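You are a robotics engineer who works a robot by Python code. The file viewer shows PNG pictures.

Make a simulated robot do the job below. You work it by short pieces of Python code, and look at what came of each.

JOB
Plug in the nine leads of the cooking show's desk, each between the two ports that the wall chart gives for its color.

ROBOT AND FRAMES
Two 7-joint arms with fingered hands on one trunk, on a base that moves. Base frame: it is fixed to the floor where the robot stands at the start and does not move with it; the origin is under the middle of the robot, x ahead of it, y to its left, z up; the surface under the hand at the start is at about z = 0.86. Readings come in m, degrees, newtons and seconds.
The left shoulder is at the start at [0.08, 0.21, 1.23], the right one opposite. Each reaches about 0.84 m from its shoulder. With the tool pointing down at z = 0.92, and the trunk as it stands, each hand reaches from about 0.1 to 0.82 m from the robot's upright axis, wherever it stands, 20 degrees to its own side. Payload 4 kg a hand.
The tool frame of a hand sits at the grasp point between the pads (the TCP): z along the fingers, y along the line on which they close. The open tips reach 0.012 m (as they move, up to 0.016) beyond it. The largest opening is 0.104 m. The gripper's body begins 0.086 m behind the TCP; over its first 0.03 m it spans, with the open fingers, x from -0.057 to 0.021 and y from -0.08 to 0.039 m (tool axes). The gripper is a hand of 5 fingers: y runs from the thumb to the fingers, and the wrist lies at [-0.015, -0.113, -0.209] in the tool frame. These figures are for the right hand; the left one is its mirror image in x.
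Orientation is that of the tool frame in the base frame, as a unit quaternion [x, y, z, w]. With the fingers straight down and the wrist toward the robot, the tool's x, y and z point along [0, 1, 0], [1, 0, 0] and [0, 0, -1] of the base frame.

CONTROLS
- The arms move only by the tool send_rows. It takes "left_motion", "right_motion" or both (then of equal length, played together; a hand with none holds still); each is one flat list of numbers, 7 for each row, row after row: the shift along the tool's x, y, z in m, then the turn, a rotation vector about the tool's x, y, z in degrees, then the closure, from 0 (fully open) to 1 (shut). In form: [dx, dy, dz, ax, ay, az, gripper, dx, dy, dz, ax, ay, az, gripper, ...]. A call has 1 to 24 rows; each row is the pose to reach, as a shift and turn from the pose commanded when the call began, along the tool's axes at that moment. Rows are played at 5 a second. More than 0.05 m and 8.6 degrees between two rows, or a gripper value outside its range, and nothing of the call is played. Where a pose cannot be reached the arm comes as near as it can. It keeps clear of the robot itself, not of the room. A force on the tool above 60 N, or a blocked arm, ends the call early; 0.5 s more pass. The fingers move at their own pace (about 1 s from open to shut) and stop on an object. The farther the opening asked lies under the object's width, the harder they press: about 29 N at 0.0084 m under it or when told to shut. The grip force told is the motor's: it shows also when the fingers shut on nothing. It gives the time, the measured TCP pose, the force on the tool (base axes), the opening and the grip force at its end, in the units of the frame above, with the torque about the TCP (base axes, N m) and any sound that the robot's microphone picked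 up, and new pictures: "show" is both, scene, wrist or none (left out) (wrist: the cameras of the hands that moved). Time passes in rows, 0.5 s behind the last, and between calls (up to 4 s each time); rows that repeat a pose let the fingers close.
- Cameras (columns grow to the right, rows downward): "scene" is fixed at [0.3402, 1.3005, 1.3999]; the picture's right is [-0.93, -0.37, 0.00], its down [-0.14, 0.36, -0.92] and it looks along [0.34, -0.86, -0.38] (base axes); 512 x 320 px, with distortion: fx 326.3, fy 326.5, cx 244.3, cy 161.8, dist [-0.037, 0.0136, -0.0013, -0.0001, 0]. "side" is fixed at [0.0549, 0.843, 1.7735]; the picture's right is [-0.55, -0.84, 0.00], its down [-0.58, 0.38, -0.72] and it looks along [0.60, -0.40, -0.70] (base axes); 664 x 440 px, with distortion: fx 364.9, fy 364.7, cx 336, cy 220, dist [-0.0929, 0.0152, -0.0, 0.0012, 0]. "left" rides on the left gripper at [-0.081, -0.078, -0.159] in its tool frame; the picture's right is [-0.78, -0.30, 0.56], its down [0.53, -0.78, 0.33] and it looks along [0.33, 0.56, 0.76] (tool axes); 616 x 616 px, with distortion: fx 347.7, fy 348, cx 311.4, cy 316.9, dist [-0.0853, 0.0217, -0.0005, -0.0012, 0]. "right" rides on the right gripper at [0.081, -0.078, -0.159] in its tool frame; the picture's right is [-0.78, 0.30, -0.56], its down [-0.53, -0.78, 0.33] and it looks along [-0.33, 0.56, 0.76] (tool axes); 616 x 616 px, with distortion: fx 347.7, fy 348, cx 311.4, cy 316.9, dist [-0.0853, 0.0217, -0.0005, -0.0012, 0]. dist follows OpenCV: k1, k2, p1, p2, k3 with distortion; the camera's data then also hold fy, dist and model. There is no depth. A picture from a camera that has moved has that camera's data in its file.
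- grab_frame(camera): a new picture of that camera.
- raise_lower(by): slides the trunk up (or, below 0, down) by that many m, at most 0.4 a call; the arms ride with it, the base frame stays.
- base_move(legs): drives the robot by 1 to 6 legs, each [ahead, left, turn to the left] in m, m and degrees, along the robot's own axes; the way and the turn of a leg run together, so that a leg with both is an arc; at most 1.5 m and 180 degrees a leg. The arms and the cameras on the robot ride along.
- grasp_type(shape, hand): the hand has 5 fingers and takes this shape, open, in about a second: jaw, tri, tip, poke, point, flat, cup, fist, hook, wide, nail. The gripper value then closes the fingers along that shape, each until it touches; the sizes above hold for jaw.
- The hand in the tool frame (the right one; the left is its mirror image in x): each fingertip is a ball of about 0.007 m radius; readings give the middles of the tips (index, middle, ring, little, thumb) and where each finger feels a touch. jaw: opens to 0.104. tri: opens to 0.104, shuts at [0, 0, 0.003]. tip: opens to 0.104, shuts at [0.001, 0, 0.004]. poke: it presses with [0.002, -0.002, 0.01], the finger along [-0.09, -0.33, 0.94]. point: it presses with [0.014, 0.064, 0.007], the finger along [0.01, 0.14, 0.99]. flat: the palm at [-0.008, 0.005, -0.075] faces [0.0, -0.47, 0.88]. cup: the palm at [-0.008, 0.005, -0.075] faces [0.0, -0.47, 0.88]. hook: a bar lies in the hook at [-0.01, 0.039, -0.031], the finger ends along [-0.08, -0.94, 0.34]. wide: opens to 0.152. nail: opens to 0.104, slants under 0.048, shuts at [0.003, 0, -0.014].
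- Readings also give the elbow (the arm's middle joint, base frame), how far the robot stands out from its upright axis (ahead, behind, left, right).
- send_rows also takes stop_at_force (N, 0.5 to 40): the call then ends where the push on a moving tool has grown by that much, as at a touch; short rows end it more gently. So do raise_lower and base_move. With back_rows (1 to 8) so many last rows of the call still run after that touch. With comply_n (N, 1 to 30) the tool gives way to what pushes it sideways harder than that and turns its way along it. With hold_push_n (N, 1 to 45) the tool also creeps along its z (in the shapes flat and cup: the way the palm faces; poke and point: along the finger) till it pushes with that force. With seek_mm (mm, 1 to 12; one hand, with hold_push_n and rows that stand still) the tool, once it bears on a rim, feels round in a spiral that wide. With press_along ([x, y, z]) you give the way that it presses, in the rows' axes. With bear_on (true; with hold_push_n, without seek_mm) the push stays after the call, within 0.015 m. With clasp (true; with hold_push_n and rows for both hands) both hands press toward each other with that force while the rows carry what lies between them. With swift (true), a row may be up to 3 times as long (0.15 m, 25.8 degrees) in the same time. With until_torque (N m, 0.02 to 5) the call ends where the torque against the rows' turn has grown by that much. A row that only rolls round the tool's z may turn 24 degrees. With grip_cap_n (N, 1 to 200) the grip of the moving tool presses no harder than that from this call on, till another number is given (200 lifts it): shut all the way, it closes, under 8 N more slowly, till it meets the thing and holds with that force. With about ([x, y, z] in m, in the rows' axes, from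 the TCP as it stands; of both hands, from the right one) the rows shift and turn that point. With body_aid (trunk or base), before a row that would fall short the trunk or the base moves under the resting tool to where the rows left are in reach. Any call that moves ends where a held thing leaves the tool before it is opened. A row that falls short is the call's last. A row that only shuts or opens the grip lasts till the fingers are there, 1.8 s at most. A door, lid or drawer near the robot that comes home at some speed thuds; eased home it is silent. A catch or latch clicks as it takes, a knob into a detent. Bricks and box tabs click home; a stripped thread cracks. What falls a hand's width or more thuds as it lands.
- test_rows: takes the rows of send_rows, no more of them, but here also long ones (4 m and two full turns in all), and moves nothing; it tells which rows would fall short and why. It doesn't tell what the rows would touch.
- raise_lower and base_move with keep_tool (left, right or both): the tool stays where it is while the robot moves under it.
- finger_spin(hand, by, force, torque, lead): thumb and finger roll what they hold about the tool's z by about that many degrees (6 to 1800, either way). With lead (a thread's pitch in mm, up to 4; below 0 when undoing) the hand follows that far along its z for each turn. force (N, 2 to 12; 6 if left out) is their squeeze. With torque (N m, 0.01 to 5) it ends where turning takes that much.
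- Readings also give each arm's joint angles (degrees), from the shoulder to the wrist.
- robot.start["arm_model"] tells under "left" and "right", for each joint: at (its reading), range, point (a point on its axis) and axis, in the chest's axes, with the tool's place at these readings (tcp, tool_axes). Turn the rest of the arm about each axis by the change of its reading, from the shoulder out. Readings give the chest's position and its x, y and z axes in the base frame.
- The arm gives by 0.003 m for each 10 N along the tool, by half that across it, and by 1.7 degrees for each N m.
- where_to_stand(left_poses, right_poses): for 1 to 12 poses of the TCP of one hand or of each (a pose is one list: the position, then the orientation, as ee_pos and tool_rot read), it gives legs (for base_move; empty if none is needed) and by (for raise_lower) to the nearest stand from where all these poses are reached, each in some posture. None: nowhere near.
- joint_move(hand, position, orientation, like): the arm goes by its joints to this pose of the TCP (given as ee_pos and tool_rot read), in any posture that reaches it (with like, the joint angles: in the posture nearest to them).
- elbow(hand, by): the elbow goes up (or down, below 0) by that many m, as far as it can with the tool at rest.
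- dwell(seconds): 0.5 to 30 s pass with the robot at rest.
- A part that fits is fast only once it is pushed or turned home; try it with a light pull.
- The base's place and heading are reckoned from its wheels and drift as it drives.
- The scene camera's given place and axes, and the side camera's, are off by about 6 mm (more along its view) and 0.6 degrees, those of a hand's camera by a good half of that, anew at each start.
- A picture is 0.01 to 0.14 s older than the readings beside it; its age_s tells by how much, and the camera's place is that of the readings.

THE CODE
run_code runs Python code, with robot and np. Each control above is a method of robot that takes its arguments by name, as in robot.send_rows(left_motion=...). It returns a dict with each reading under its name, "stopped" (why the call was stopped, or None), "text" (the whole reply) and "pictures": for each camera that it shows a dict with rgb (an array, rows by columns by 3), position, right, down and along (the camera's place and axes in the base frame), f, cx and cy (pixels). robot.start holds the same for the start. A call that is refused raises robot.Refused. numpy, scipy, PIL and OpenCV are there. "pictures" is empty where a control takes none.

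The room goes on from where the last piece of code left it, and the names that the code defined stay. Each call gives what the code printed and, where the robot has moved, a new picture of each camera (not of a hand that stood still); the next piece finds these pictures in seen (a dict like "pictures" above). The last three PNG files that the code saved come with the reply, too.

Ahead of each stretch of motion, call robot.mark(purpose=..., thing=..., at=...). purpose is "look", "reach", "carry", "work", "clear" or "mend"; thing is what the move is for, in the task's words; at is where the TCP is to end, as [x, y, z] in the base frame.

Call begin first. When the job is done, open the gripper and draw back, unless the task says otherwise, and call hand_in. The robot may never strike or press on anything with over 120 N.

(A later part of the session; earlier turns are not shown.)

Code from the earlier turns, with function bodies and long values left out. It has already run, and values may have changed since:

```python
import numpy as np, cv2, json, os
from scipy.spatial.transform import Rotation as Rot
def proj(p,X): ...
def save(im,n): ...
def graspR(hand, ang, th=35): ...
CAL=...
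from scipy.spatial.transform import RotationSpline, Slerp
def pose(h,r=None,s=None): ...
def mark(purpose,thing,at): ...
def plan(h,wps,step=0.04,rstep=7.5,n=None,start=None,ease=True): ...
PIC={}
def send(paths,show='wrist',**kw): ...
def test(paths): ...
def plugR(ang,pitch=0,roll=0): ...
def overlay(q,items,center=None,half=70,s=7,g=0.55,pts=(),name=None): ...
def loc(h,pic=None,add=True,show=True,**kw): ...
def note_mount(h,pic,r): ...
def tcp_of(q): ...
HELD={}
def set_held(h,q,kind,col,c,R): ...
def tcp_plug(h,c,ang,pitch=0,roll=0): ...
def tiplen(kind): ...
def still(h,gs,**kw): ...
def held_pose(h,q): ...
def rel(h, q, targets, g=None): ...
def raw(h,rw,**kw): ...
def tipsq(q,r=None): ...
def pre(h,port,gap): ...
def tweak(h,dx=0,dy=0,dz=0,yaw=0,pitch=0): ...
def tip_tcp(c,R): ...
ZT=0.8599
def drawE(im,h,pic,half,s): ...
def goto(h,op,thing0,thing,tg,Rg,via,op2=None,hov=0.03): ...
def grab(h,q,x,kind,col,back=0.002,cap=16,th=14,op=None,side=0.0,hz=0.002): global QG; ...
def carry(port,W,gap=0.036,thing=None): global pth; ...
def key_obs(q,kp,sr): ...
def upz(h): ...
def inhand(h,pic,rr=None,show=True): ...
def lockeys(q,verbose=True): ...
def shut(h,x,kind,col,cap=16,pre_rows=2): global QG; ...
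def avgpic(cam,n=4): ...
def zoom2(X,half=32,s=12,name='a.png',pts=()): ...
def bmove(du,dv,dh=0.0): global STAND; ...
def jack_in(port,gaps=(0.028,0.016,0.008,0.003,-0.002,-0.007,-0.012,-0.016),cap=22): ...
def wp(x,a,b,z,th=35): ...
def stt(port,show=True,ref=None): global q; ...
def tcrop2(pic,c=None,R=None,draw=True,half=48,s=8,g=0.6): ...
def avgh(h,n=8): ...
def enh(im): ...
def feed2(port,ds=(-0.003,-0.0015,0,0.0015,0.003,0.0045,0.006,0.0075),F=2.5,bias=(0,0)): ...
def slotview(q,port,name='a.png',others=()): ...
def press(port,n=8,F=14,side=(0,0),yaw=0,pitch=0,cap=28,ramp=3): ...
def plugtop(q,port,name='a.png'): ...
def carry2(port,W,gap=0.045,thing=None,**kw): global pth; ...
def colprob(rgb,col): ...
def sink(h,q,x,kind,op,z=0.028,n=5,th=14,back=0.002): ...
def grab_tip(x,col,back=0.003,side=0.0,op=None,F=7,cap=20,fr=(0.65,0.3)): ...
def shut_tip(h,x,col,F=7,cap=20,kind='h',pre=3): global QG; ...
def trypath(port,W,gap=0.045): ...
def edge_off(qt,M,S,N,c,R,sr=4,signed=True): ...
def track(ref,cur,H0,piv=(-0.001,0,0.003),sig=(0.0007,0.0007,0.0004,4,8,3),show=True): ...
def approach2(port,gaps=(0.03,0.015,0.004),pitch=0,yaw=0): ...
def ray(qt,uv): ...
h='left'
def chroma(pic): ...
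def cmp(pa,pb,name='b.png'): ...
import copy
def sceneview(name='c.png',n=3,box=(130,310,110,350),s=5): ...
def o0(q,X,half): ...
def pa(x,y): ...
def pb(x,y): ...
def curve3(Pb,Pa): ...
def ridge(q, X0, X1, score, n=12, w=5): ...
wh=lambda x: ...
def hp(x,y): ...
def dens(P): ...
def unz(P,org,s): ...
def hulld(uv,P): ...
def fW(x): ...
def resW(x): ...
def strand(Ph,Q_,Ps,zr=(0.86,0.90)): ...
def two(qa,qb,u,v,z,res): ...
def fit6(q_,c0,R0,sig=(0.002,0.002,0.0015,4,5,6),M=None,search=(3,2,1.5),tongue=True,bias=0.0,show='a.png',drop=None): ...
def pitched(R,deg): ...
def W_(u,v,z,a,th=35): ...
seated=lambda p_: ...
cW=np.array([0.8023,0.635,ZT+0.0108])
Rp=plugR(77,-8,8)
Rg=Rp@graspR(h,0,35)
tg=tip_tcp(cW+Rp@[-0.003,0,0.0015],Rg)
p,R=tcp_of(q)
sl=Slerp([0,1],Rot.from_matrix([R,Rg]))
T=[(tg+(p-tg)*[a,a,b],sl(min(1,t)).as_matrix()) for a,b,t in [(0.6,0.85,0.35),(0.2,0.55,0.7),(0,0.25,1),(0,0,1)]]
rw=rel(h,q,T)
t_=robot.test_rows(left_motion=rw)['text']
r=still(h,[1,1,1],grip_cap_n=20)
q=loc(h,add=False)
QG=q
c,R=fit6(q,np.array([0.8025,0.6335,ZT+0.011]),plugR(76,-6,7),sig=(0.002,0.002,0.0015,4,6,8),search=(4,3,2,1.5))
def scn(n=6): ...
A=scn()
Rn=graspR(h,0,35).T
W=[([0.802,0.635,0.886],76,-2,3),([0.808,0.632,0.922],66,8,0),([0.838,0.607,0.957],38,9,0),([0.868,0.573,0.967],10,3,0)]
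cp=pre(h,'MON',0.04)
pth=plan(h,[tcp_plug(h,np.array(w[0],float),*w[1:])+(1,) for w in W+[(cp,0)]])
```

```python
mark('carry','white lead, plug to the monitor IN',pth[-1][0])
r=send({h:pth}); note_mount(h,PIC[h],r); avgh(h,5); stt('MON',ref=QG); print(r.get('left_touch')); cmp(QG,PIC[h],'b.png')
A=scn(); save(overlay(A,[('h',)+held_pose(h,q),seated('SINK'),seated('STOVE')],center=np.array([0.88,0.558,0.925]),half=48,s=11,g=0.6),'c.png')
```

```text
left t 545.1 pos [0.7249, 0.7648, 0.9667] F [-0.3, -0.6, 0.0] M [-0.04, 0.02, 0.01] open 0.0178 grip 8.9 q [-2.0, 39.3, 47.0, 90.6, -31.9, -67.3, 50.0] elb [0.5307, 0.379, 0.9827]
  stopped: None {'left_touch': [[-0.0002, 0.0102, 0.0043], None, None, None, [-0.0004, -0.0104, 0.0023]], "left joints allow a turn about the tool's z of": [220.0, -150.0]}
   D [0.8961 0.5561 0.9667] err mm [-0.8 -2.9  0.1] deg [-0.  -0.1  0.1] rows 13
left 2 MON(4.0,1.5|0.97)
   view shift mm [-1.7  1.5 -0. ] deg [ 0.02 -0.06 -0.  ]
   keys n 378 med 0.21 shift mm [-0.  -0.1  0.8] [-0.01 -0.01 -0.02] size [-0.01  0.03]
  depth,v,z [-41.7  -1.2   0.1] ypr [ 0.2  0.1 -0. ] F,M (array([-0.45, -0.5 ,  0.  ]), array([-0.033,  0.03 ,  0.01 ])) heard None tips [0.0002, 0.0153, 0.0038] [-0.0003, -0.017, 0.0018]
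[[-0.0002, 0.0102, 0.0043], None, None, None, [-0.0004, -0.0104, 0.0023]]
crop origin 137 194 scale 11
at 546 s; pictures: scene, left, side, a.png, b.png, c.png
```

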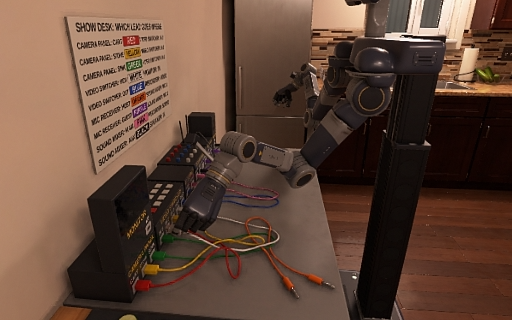

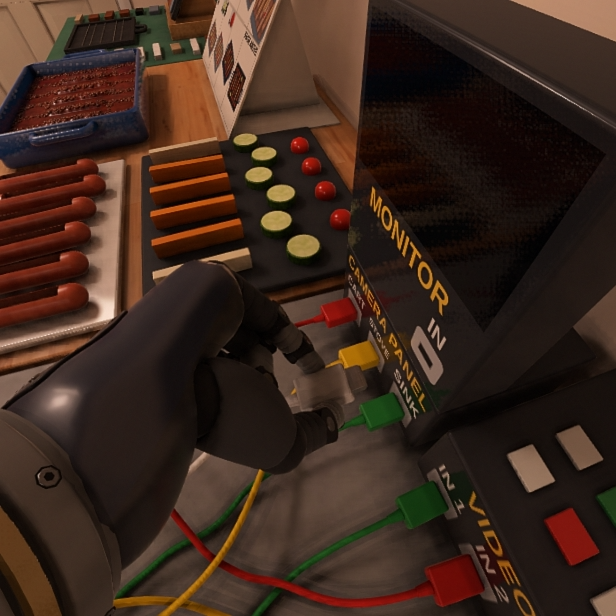

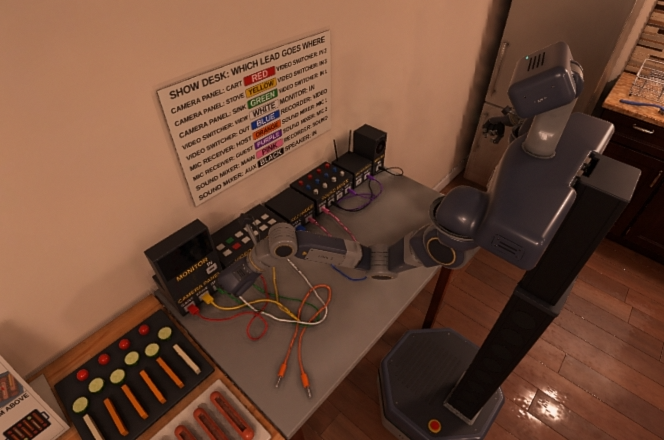

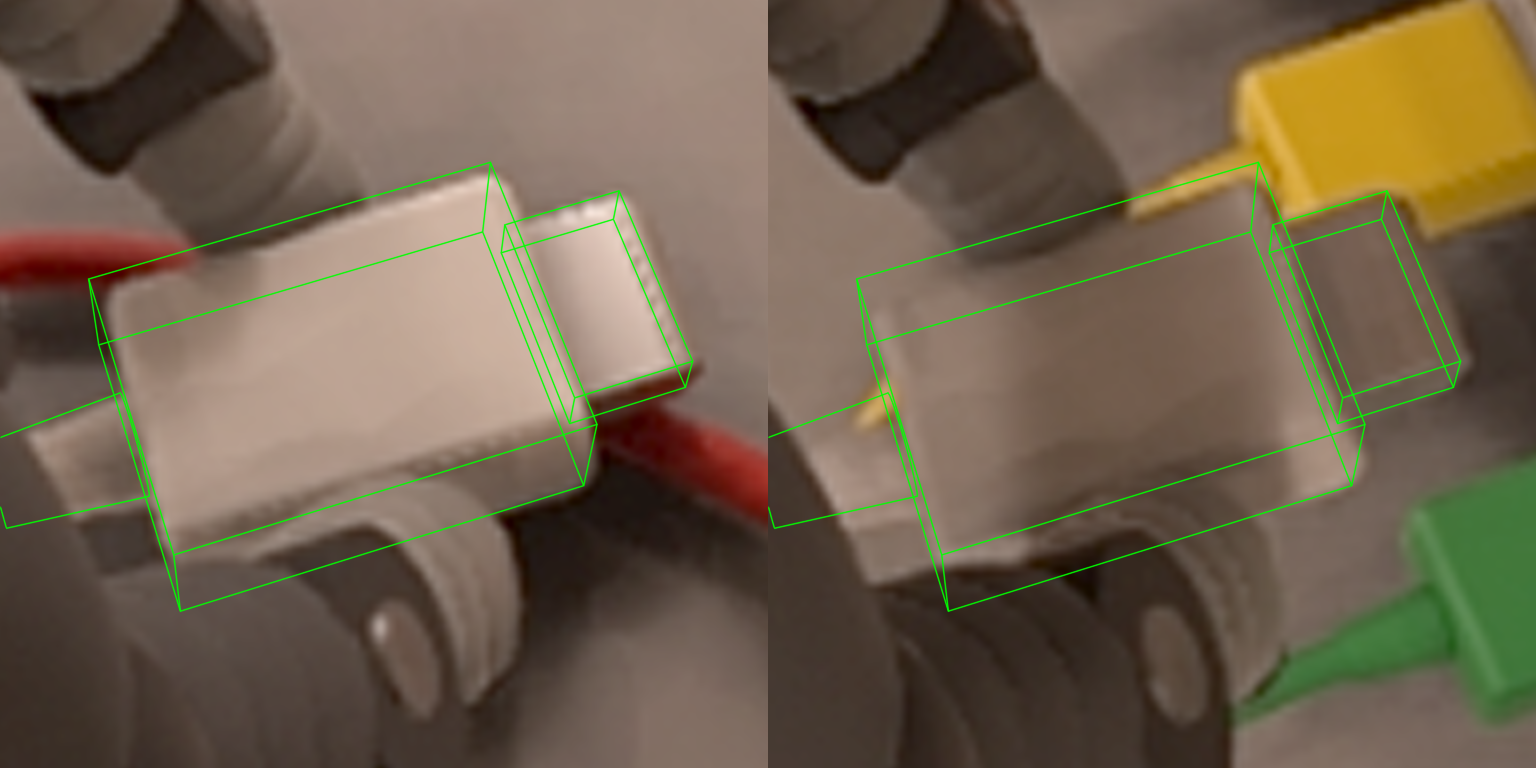

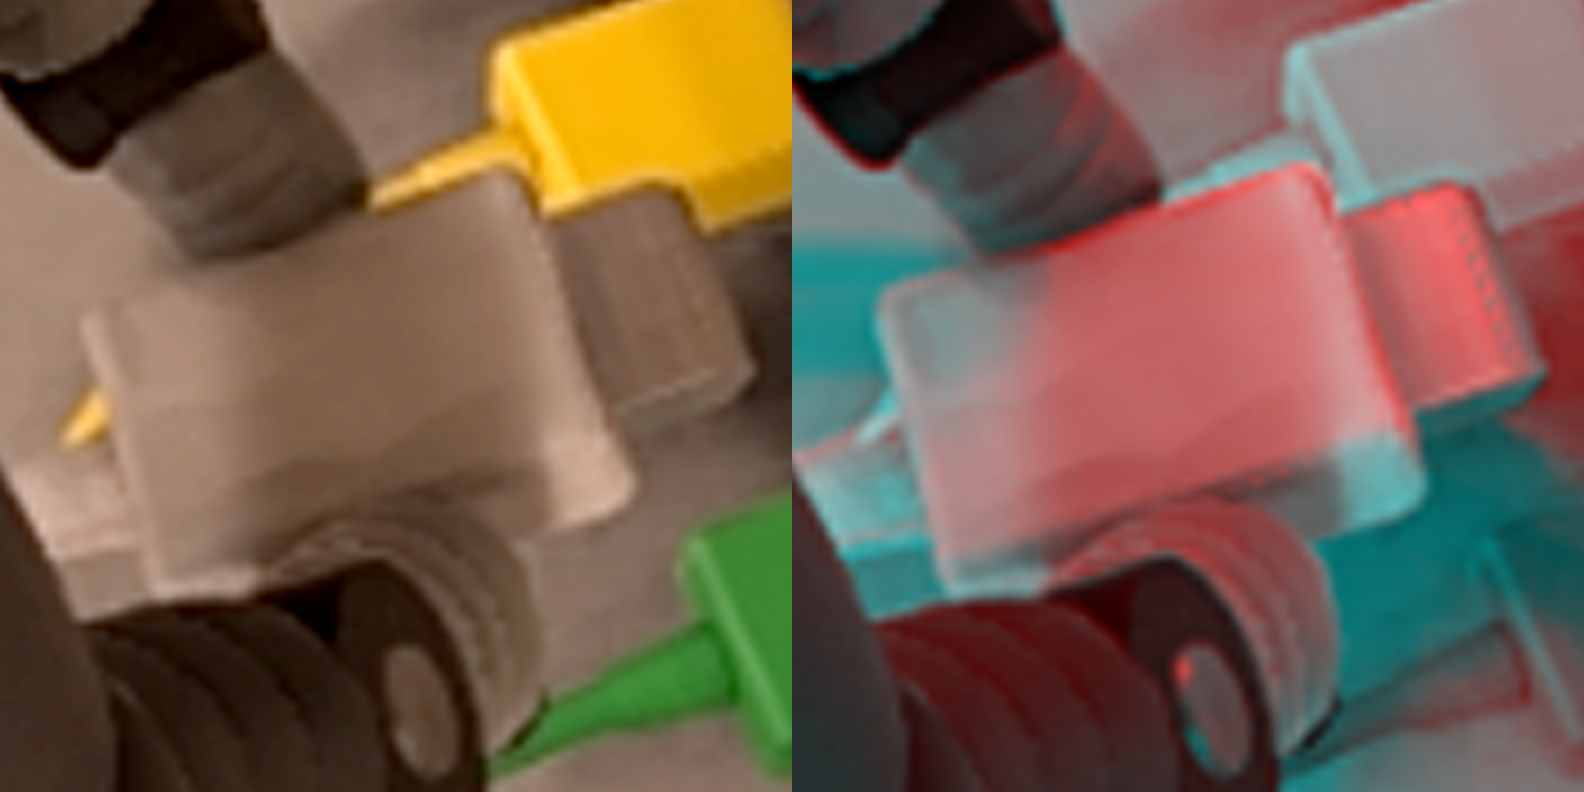

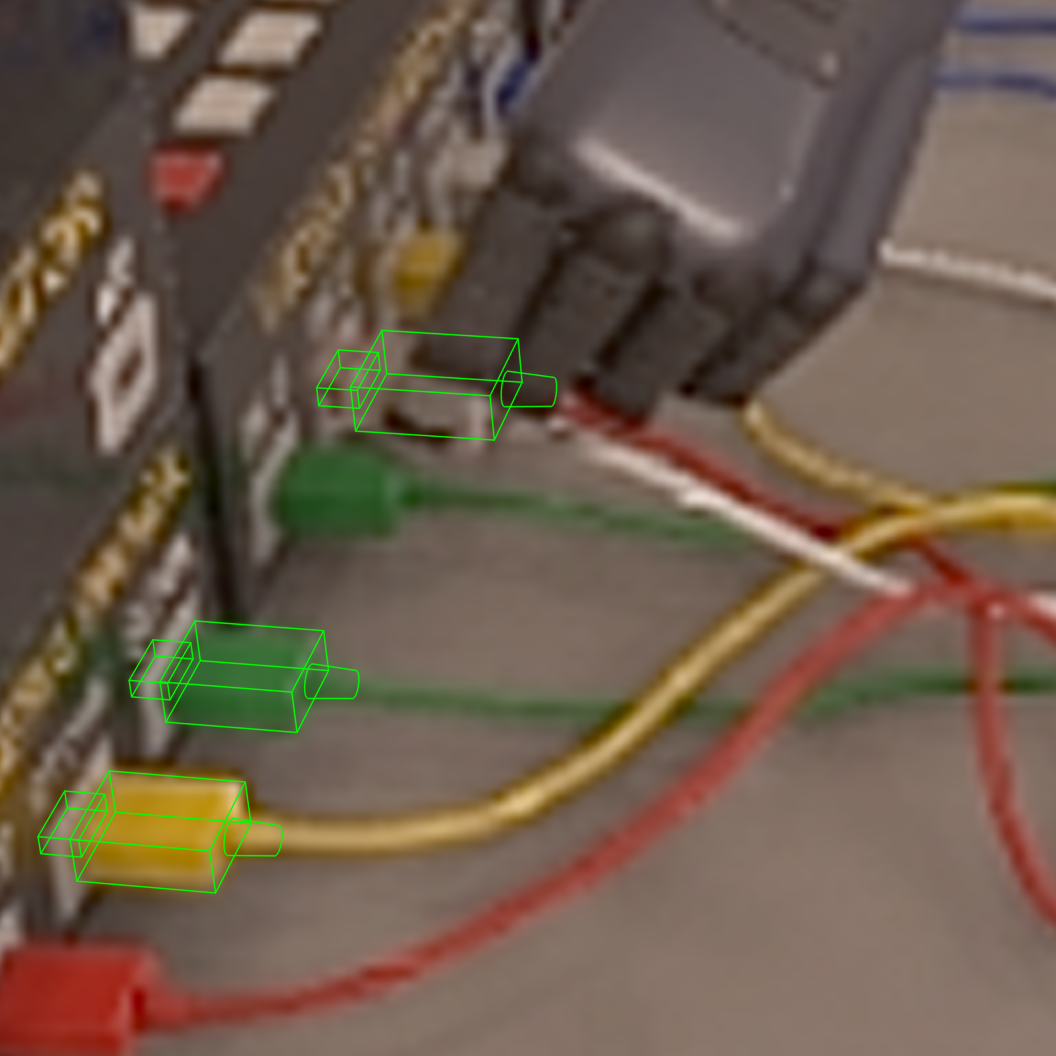

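```python
A=scn(16); cH,RH=held_pose(h,q)
def stretch(im,lo=1,hi=99):
    a,b=np.percentile(im,lo),np.percentile(im,hi); return np.clip((im.astype(float)-a)/(b-a)*255,0,255).astype(np.uint8)
im0=stretch(overlay(A,[],center=cH+[0.012,0,0],half=16,s=24,g=0.7)); im1=overlay(A,[('h',cH,RH)],center=cH+[0.012,0,0],half=16,s=24,g=0.6,pts=tipsq(q))
save(np.hstack([im0,im1]),'b.png')
B=avgpic('side',16); B['cx']+=1.0; B['cy']-=0.2
im0=stretch(overlay(B,[],center=cH+[0.012,0,0],half=16,s=24,g=0.7)); im1=overlay(B,[('h',cH,RH)],center=cH+[0.012,0,0],half=16,s=24,g=0.6,pts=tipsq(q))
save(np.hstack([im0,im1]),'c.png')
avgh(h,12); 
save(np.hstack([stretch(tcrop2(p_,draw=False,half=40,s=12,g=0.8)) for p_ in (QG,PIC[h])]),'a.png')
```

```text
crop origin 155 212 scale 24
crop origin 155 212 scale 24
crop origin 207 261 scale 24
crop origin 207 261 scale 24
at 546 s; pictures: b.png, c.png, a.png
```

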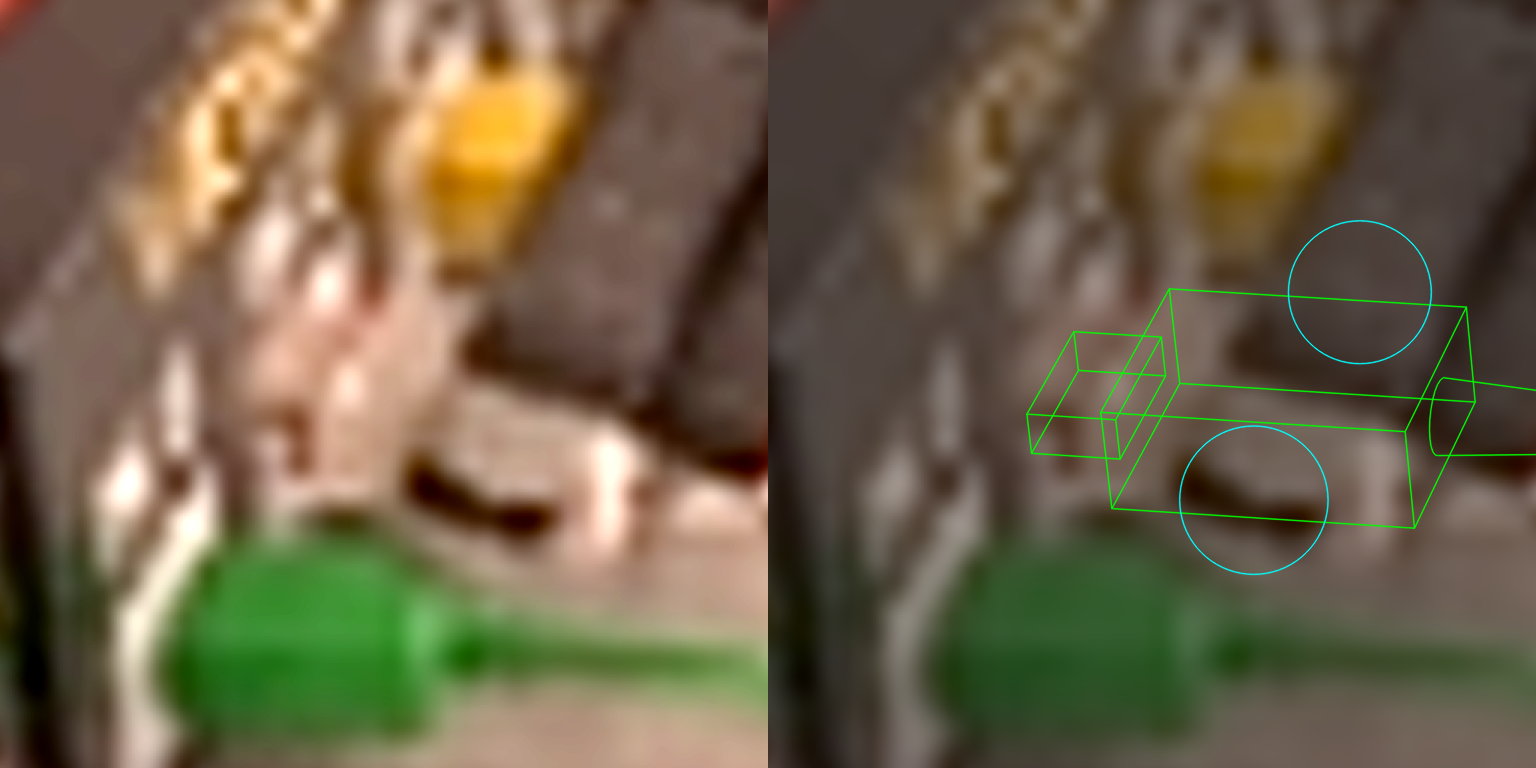

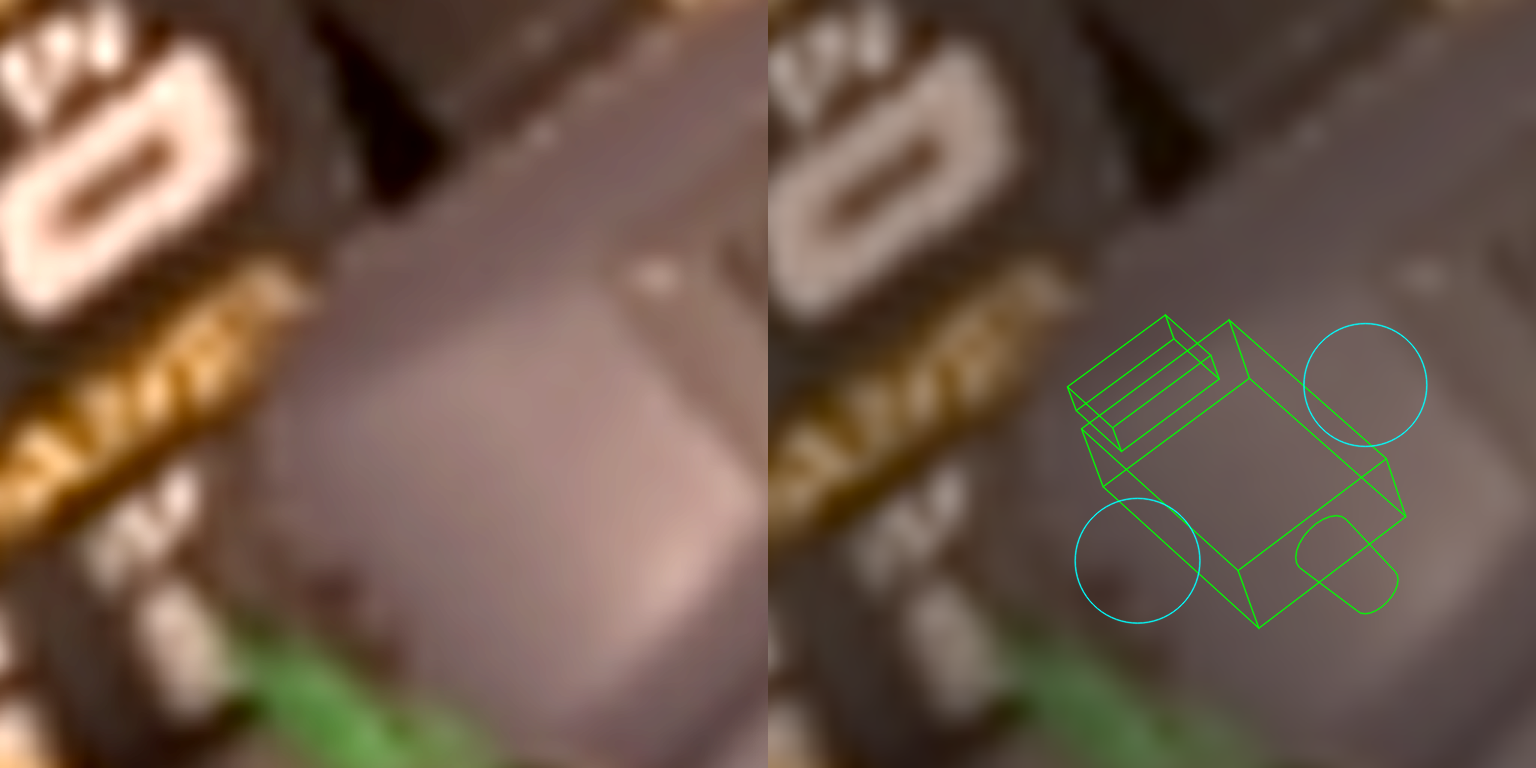

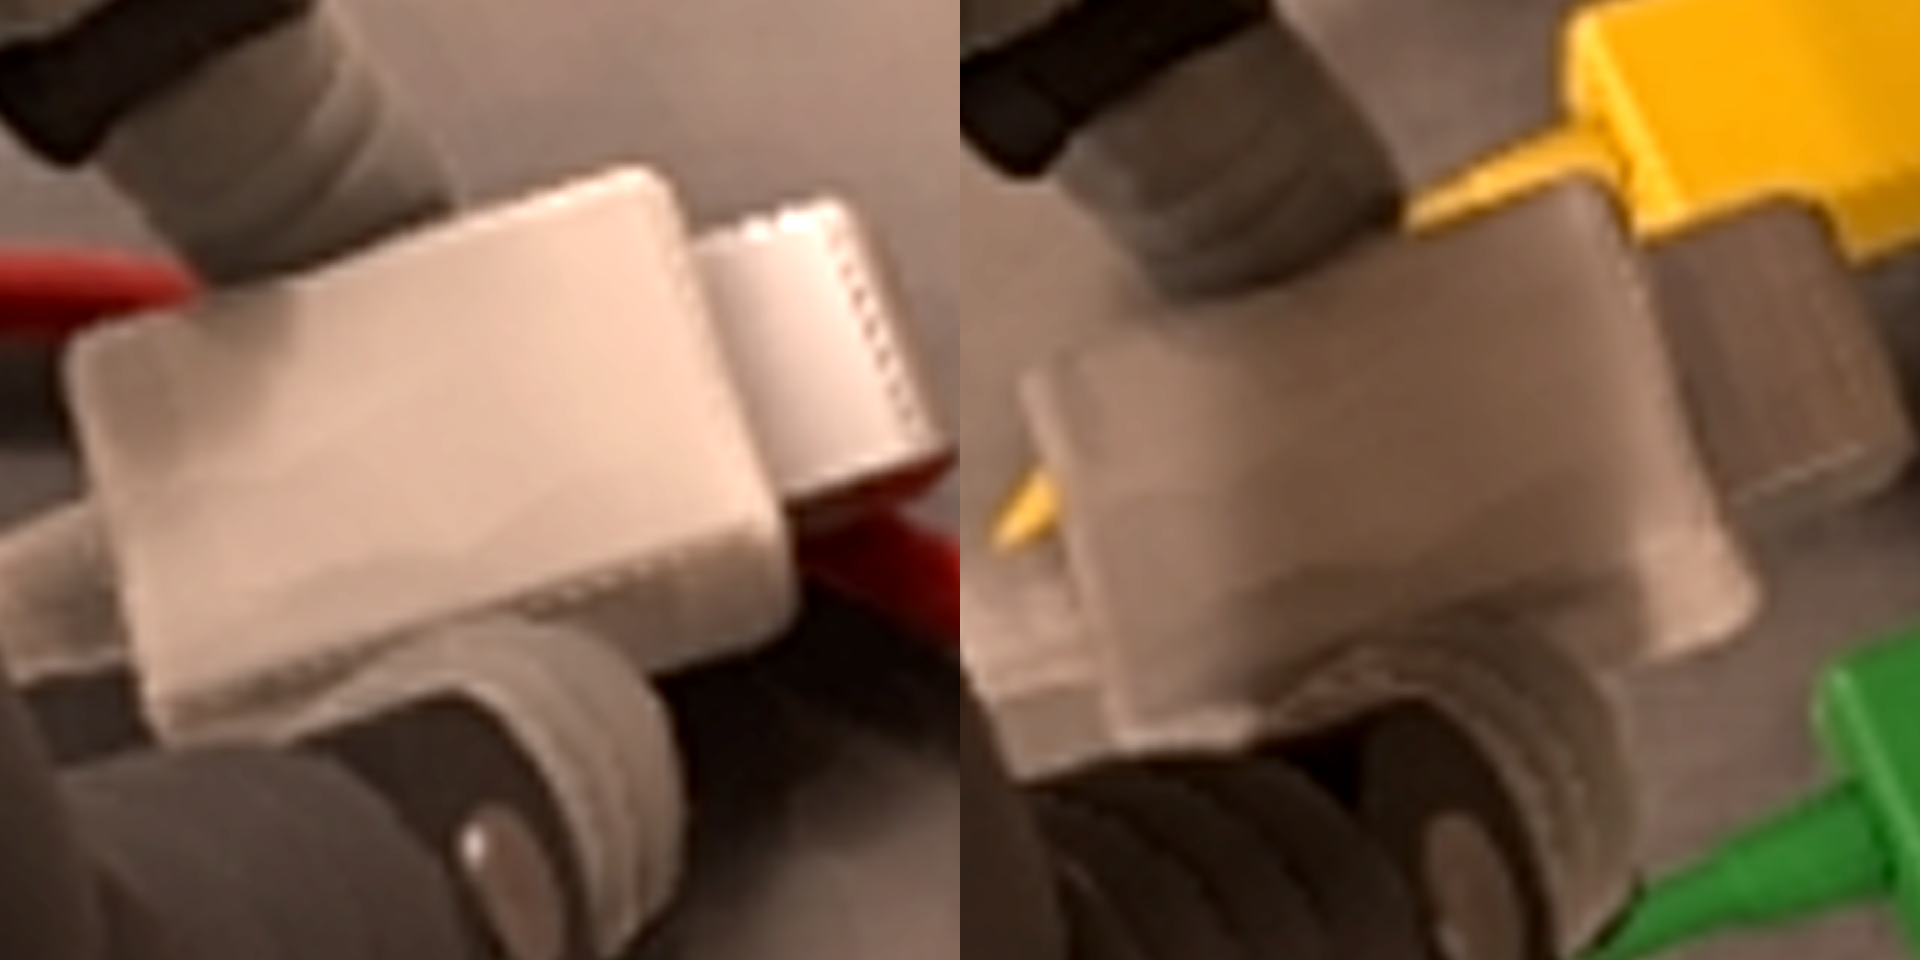

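```python
c,R=fit6(q,*held_pose(h,q),sig=(0.001,0.001,0.001,3,5,2),show=None) if False else (None,None)
tweak(h,dx=0.0006,dy=-0.0003,pitch=4.5,yaw=0.0)
L=tiplen('h'); T=[tcp_plug(h,pre(h,'MON',gp),0) for gp in (0.032,0.019,0.012)]
mark('work','white lead, plug into the monitor IN',tcp_plug(h,pre(h,'MON',-0.009),0)[0])
P1=PIC[h]; r=raw(h,rel(h,q,T)); note_mount(h,PIC[h],r); avgh(h,12); stt('MON',ref=QG); print(r.get('left_touch'))
A=scn(16); cH,RH=held_pose(h,q)
Xm=CAL['port']['MON']
def drawslot(im,Q_,center,half,s):
    o=proj(Q_,center).astype(int)-half
    for w_,h_ in ((0.007,0.00225),(0.016,0.012)):
        P=proj(Q_,Xm+np.array([[0,-w_,-h_],[0,w_,-h_],[0,w_,h_],[0,-w_,h_]])); cv2.polylines(im,[(((P-o)*s+(s-1)/2)*16).astype(np.int32)],True,(255,0,255),1,cv2.LINE_AA,4)
    return im
ce=cH+[0.016,0,0]
im0=stretch(overlay(A,[],center=ce,half=16,s=24,g=0.7)); im1=drawslot(overlay(A,[('h',cH,RH)],center=ce,half=16,s=24,g=0.6,pts=tipsq(q)),A,ce,16,24)
save(np.hstack([im0,im1]),'b.png')
save(np.hstack([stretch(tcrop2(p_,draw=False,half=40,s=12,g=0.8)) for p_ in (P1,PIC[h])]),'c.png')
```

```text
left t 546.4 pos [0.7516, 0.7745, 0.966] F [-0.1, -0.3, -0.1] M [-0.02, -0.02, 0.01] open 0.0178 grip 8.9 q [0.2, 45.4, 43.9, 81.7, -38.7, -68.0, 51.7] elb [0.5554, 0.3904, 1.0043]
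  stopped: None {'left_touch': [[0.0004, 0.0099, 0.0046], None, None, None, [-0.0016, -0.011, 0.0028]], "left joints allow a turn about the tool's z of": [210.0, -120.0]}
   D [0.9244 0.5586 0.966 ] F desk [-0.2 -0.3 -0.1]
left 2 MON(1.4,0.6|0.94)
   view shift mm [-0.6  0.5  0.1] deg [ 0.01 -0.02  0.  ]
   keys n 519 med 0.23 shift mm [-0.1  0.2  0.6] [ 0.   -0.02 -0.01] size [-0.09  0.11]
  depth,v,z [-12.4  -0.1   0. ] ypr [-0.1 -0.2  0. ] F,M (array([-0.17, -0.26, -0.1 ]), array([-0.025, -0.014,  0.01 ])) heard None tips [0.0002, 0.0153, 0.0038] [-0.0003, -0.017, 0.0018]
[[0.0004, 0.0099, 0.0046], None, None, None, [-0.0016, -0.011, 0.0028]]
crop origin 141 211 scale 24
crop origin 141 211 scale 24
at 547 s; pictures: scene, left, side, a.png, b.png, c.png
```

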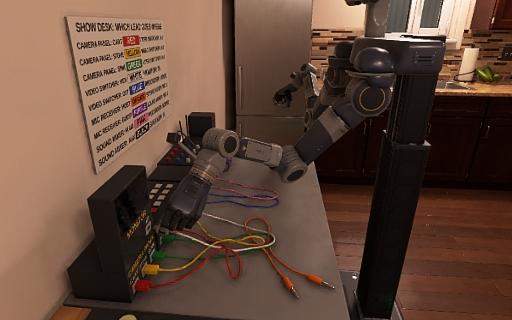

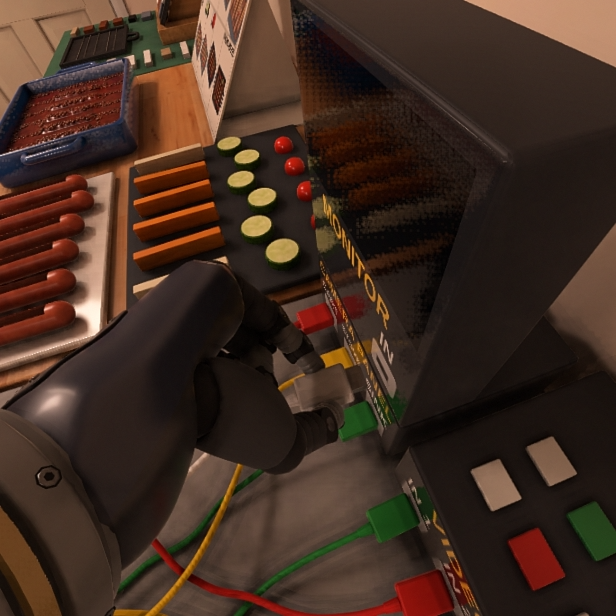

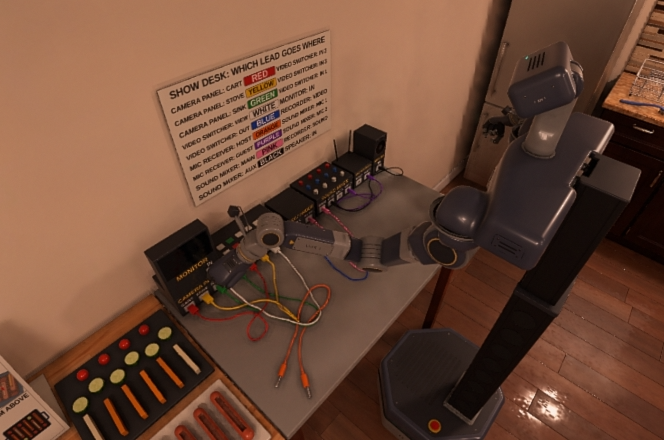

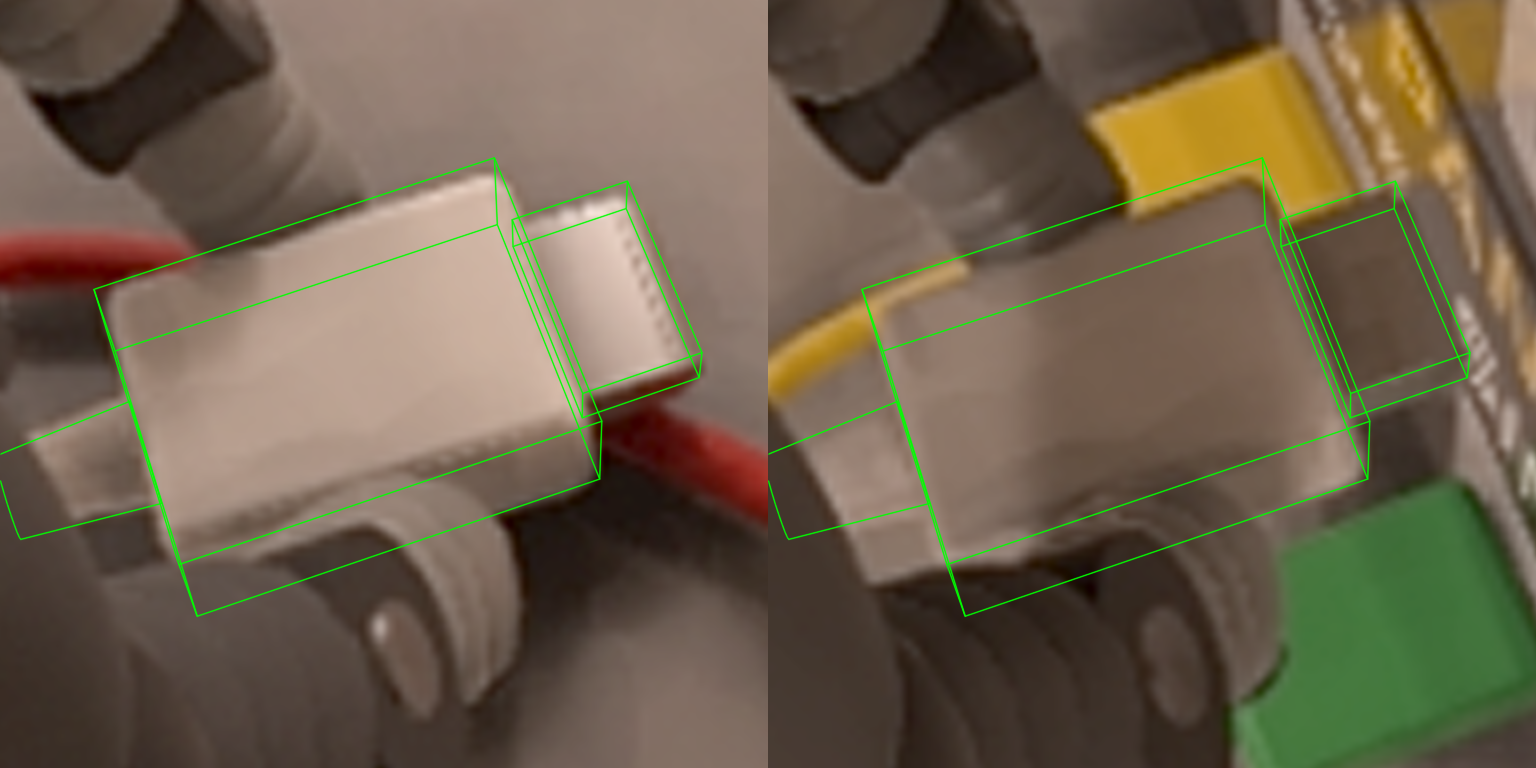

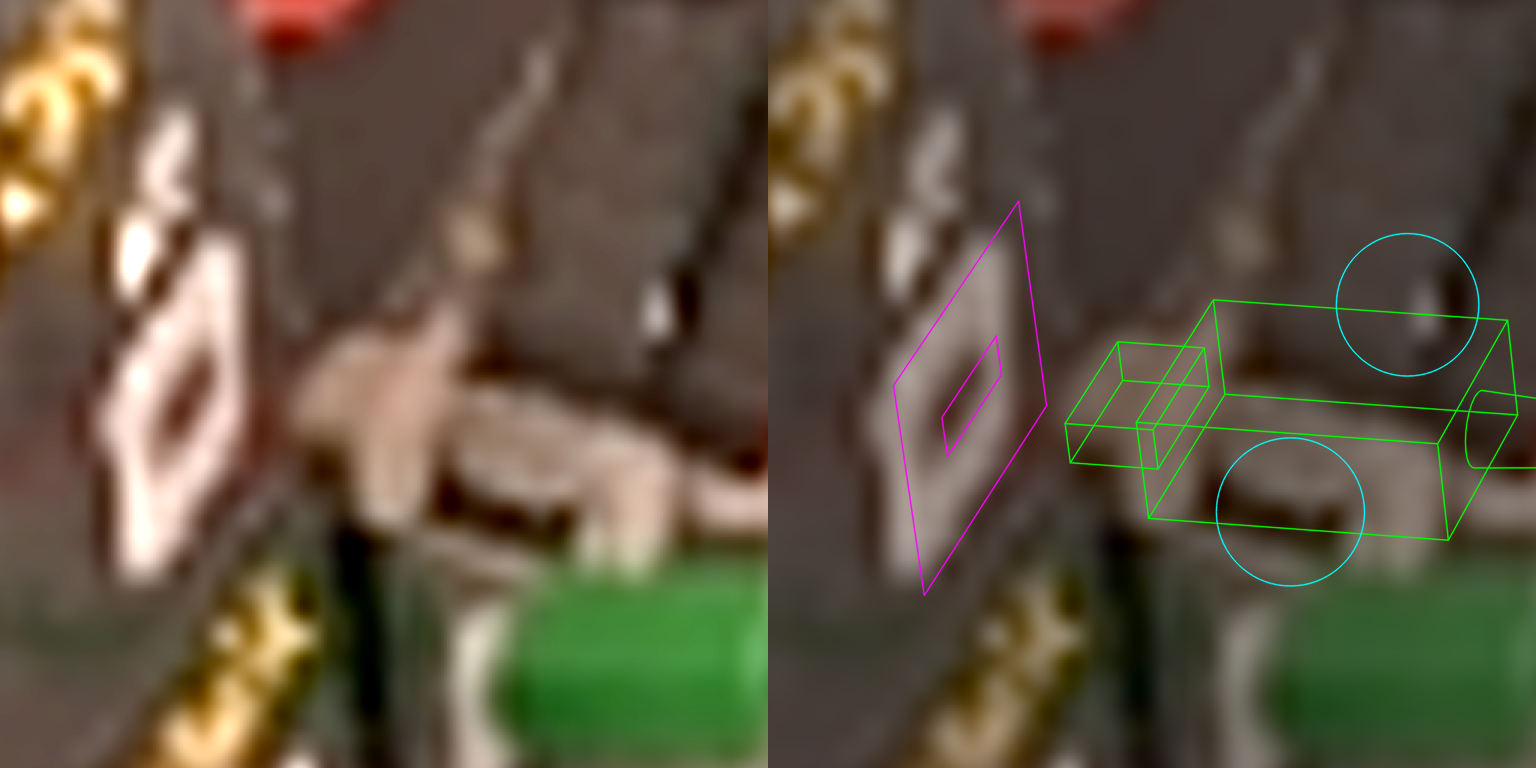

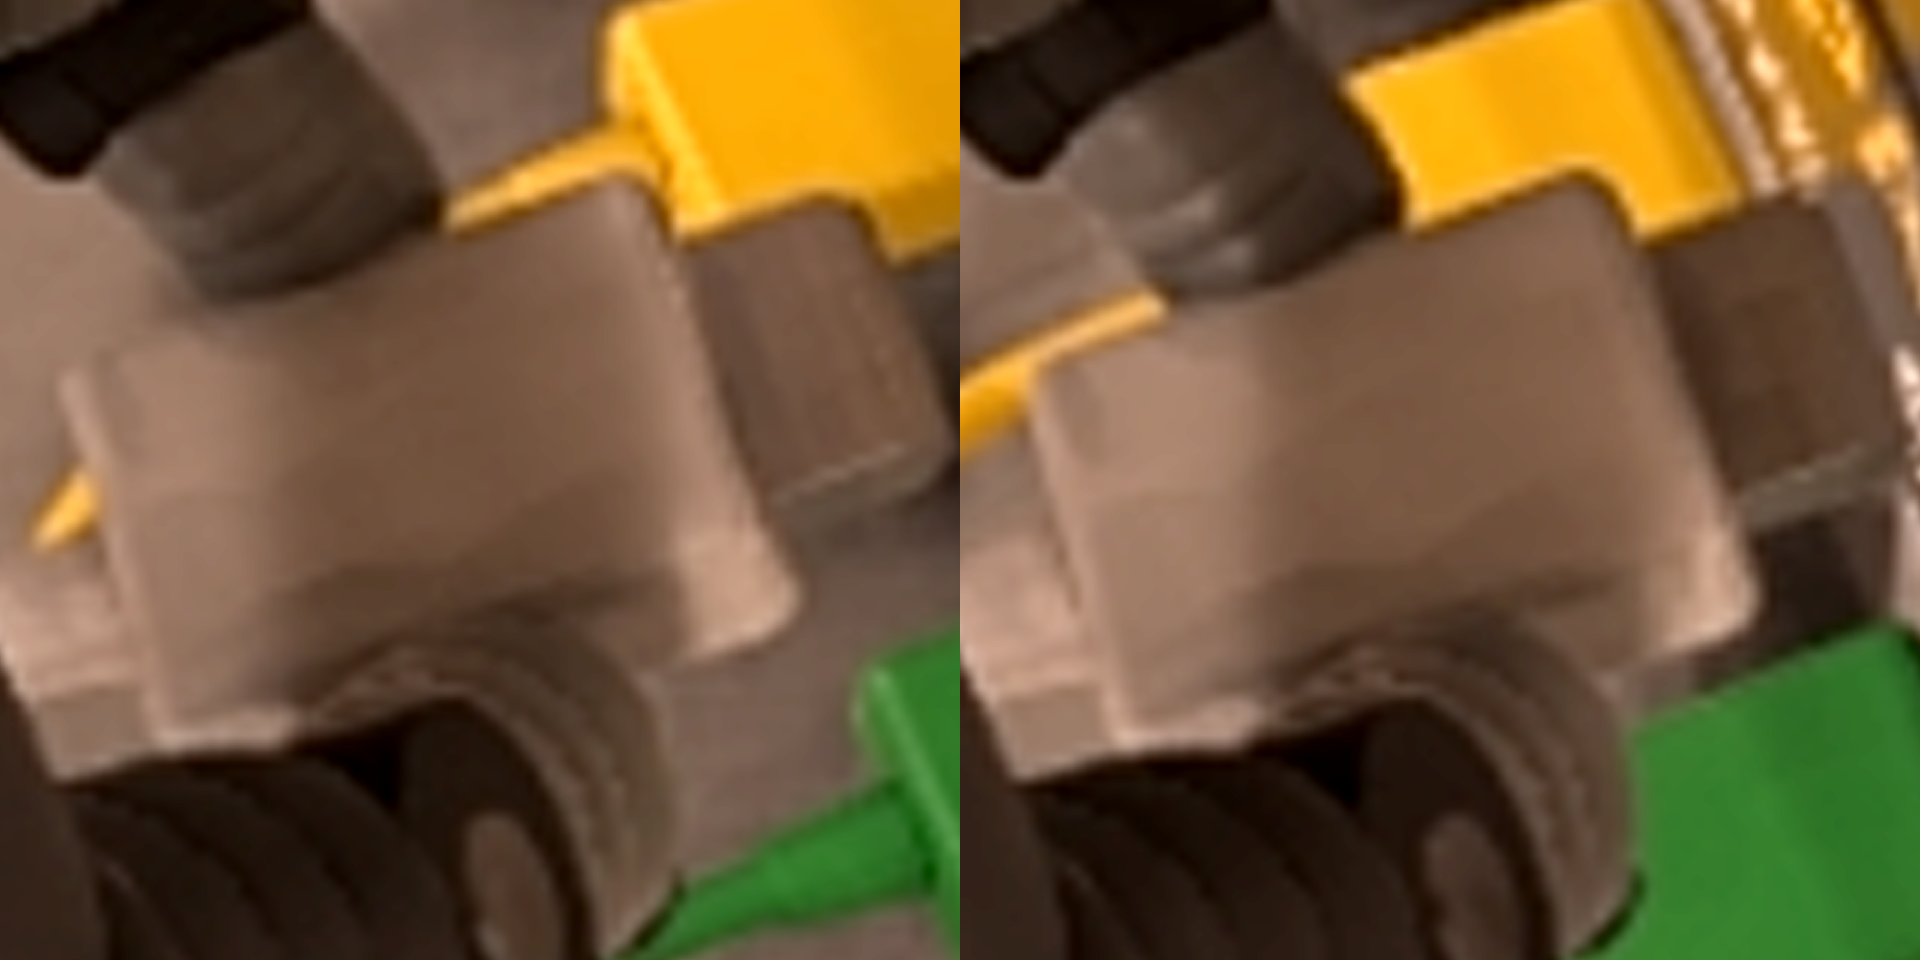

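```python
Hs=copy.deepcopy(HELD[h])
# pivot the model about the tongue, keeping its picture in the hand camera
tweak(h,dx=0.022); tweak(h,pitch=6,yaw=-2.2); tweak(h,dx=-0.022); tweak(h,dy=-0.0002)
cH,RH=held_pose(h,q); print('up',upz(h),Rot.from_matrix(Rn.T@HELD[h]['R']).as_euler('ZYX',degrees=True))
im1=overlay(A,[('h',cH,RH)],center=ce,half=16,s=24,g=0.6)
Ash=dict(A); Ash['cx']-=0.75; Ash['cy']+=0.2
save(np.hstack([drawslot(overlay(Ash,[('h',cH,RH)],center=ce,half=16,s=24,g=0.5),Ash,ce,16,24),tcrop2(PIC[h],half=48,s=8)]),'b.png')
```

```text
up -0.00596865593487341 [ -1.9289 -10.9963   0.1953]
crop origin 141 211 scale 24
crop origin 140 211 scale 24
at 547 s; pictures: b.png
```

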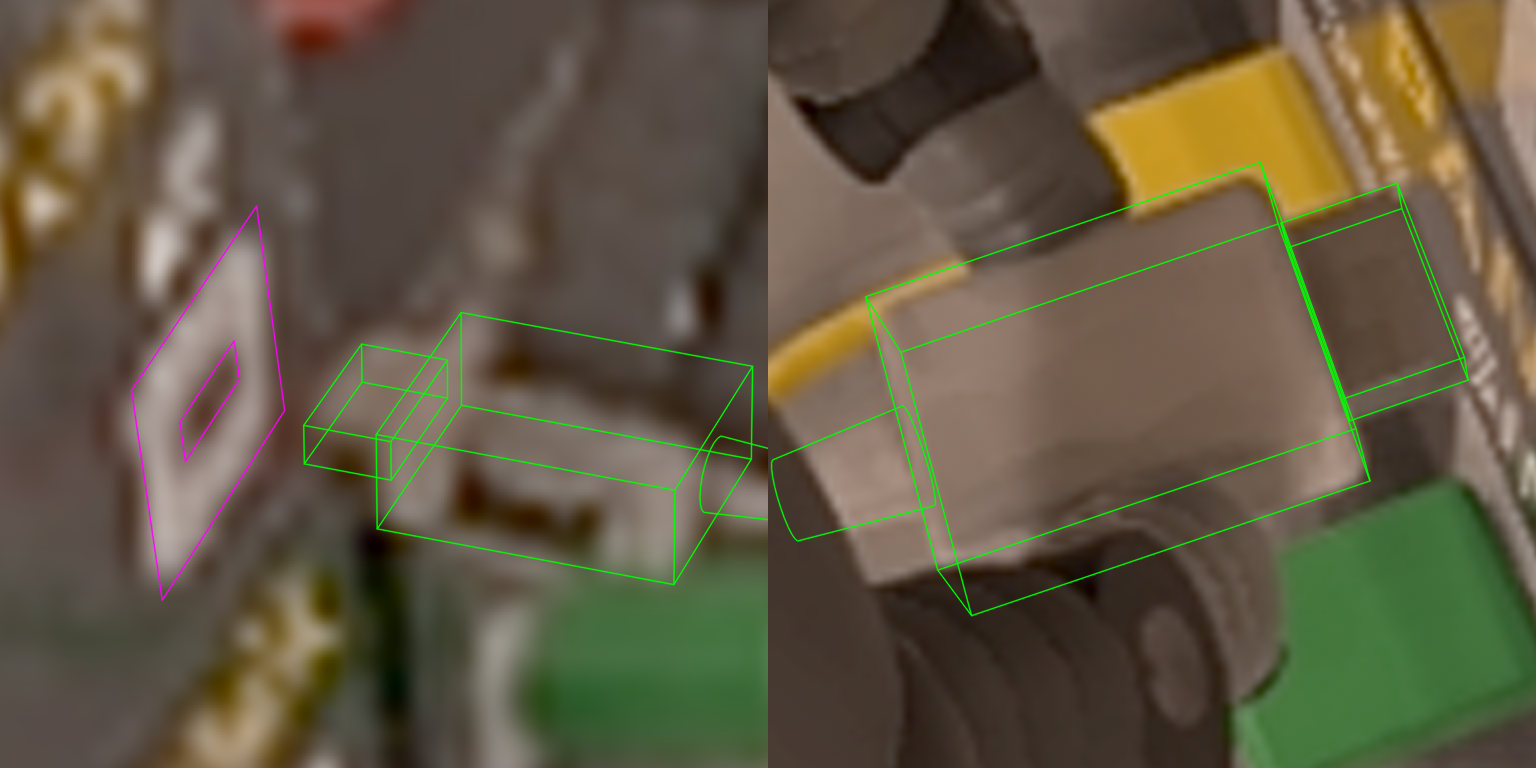

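```python
ypr=Rot.from_matrix(RH).as_euler('ZYX',degrees=True); print(ypr)
T=[]
for gp,k in ((0.011,0.65),(0.008,0.25),(0.005,0.0)):
    yw,pt_=ypr[0]*k,-ypr[1]*k; T.append(tcp_plug(h,pre(h,'MON',gp)+[L,0,-0.0002]-plugR(yw,pt_)[:,0]*L,yw,pt_))
print([(p_+R_@[-0.081,-0.078,-0.159]).round(3) for p_,R_ in T])
P2=PIC[h]; r=raw(h,rel(h,q,T)); note_mount(h,PIC[h],r); avgh(h,10); stt('MON',ref=P2); print(r.get('left_touch'))
def monview(name='b.png'):
    global A
    A=scn(16); A['cx']-=0.75; A['cy']+=0.2; cH,RH=held_pose(h,q); ce=Xm+[-0.018,0,0]
    save(np.hstack([stretch(overlay(A,[],center=ce,half=16,s=24,g=0.7)),drawslot(overlay(A,[('h',cH,RH)],center=ce,half=16,s=24,g=0.5),A,ce,16,24)]),name)
monview(); cmp(P2,PIC[h],'c.png')
```

```text
[-2.317  -6.1492  0.0412]
[array([0.923, 0.481, 1.146]), array([0.935, 0.481, 1.147]), array([0.944, 0.48 , 1.147])]
left t 547.8 pos [0.7612, 0.7761, 0.969] F [-0.2, 0.3, -0.8] M [-0.05, -0.04, -0.03] open 0.0178 grip 9.2 q [1.5, 50.4, 41.2, 74.9, -46.7, -72.2, 54.4] elb [0.5683, 0.4038, 1.0229]
  stopped: None {'left_touch': [[-0.0005, 0.0099, 0.0038], None, None, None, [-0.0016, -0.0106, 0.0035]], "left joints allow a turn about the tool's z of": [180.0, -90.0]}
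   D [0.9341 0.5576 0.969 ] F desk [-0.1  0.3 -0.8]
left 2 
   view shift mm [0. 0. 0.] deg [0. 0. 0.]
   keys n 554 med 0.15 shift mm [-1.   0.   0.6] [-0.02 -0.04 -0.  ] size [-0.2   0.05]
  depth,v,z [-4.6 -0.2  0.5] ypr [-0.4  0.2 -0.2] F,M (array([-0.12,  0.34, -0.8 ]), array([-0.059, -0.026, -0.03 ])) heard None tips [0.0002, 0.0153, 0.0038] [-0.0003, -0.017, 0.0018]
[[-0.0005, 0.0099, 0.0038], None, None, None, [-0.0016, -0.0106, 0.0035]]
crop origin 139 211 scale 24
crop origin 139 211 scale 24
at 548 s; pictures: scene, left, side, a.png, b.png, c.png
```

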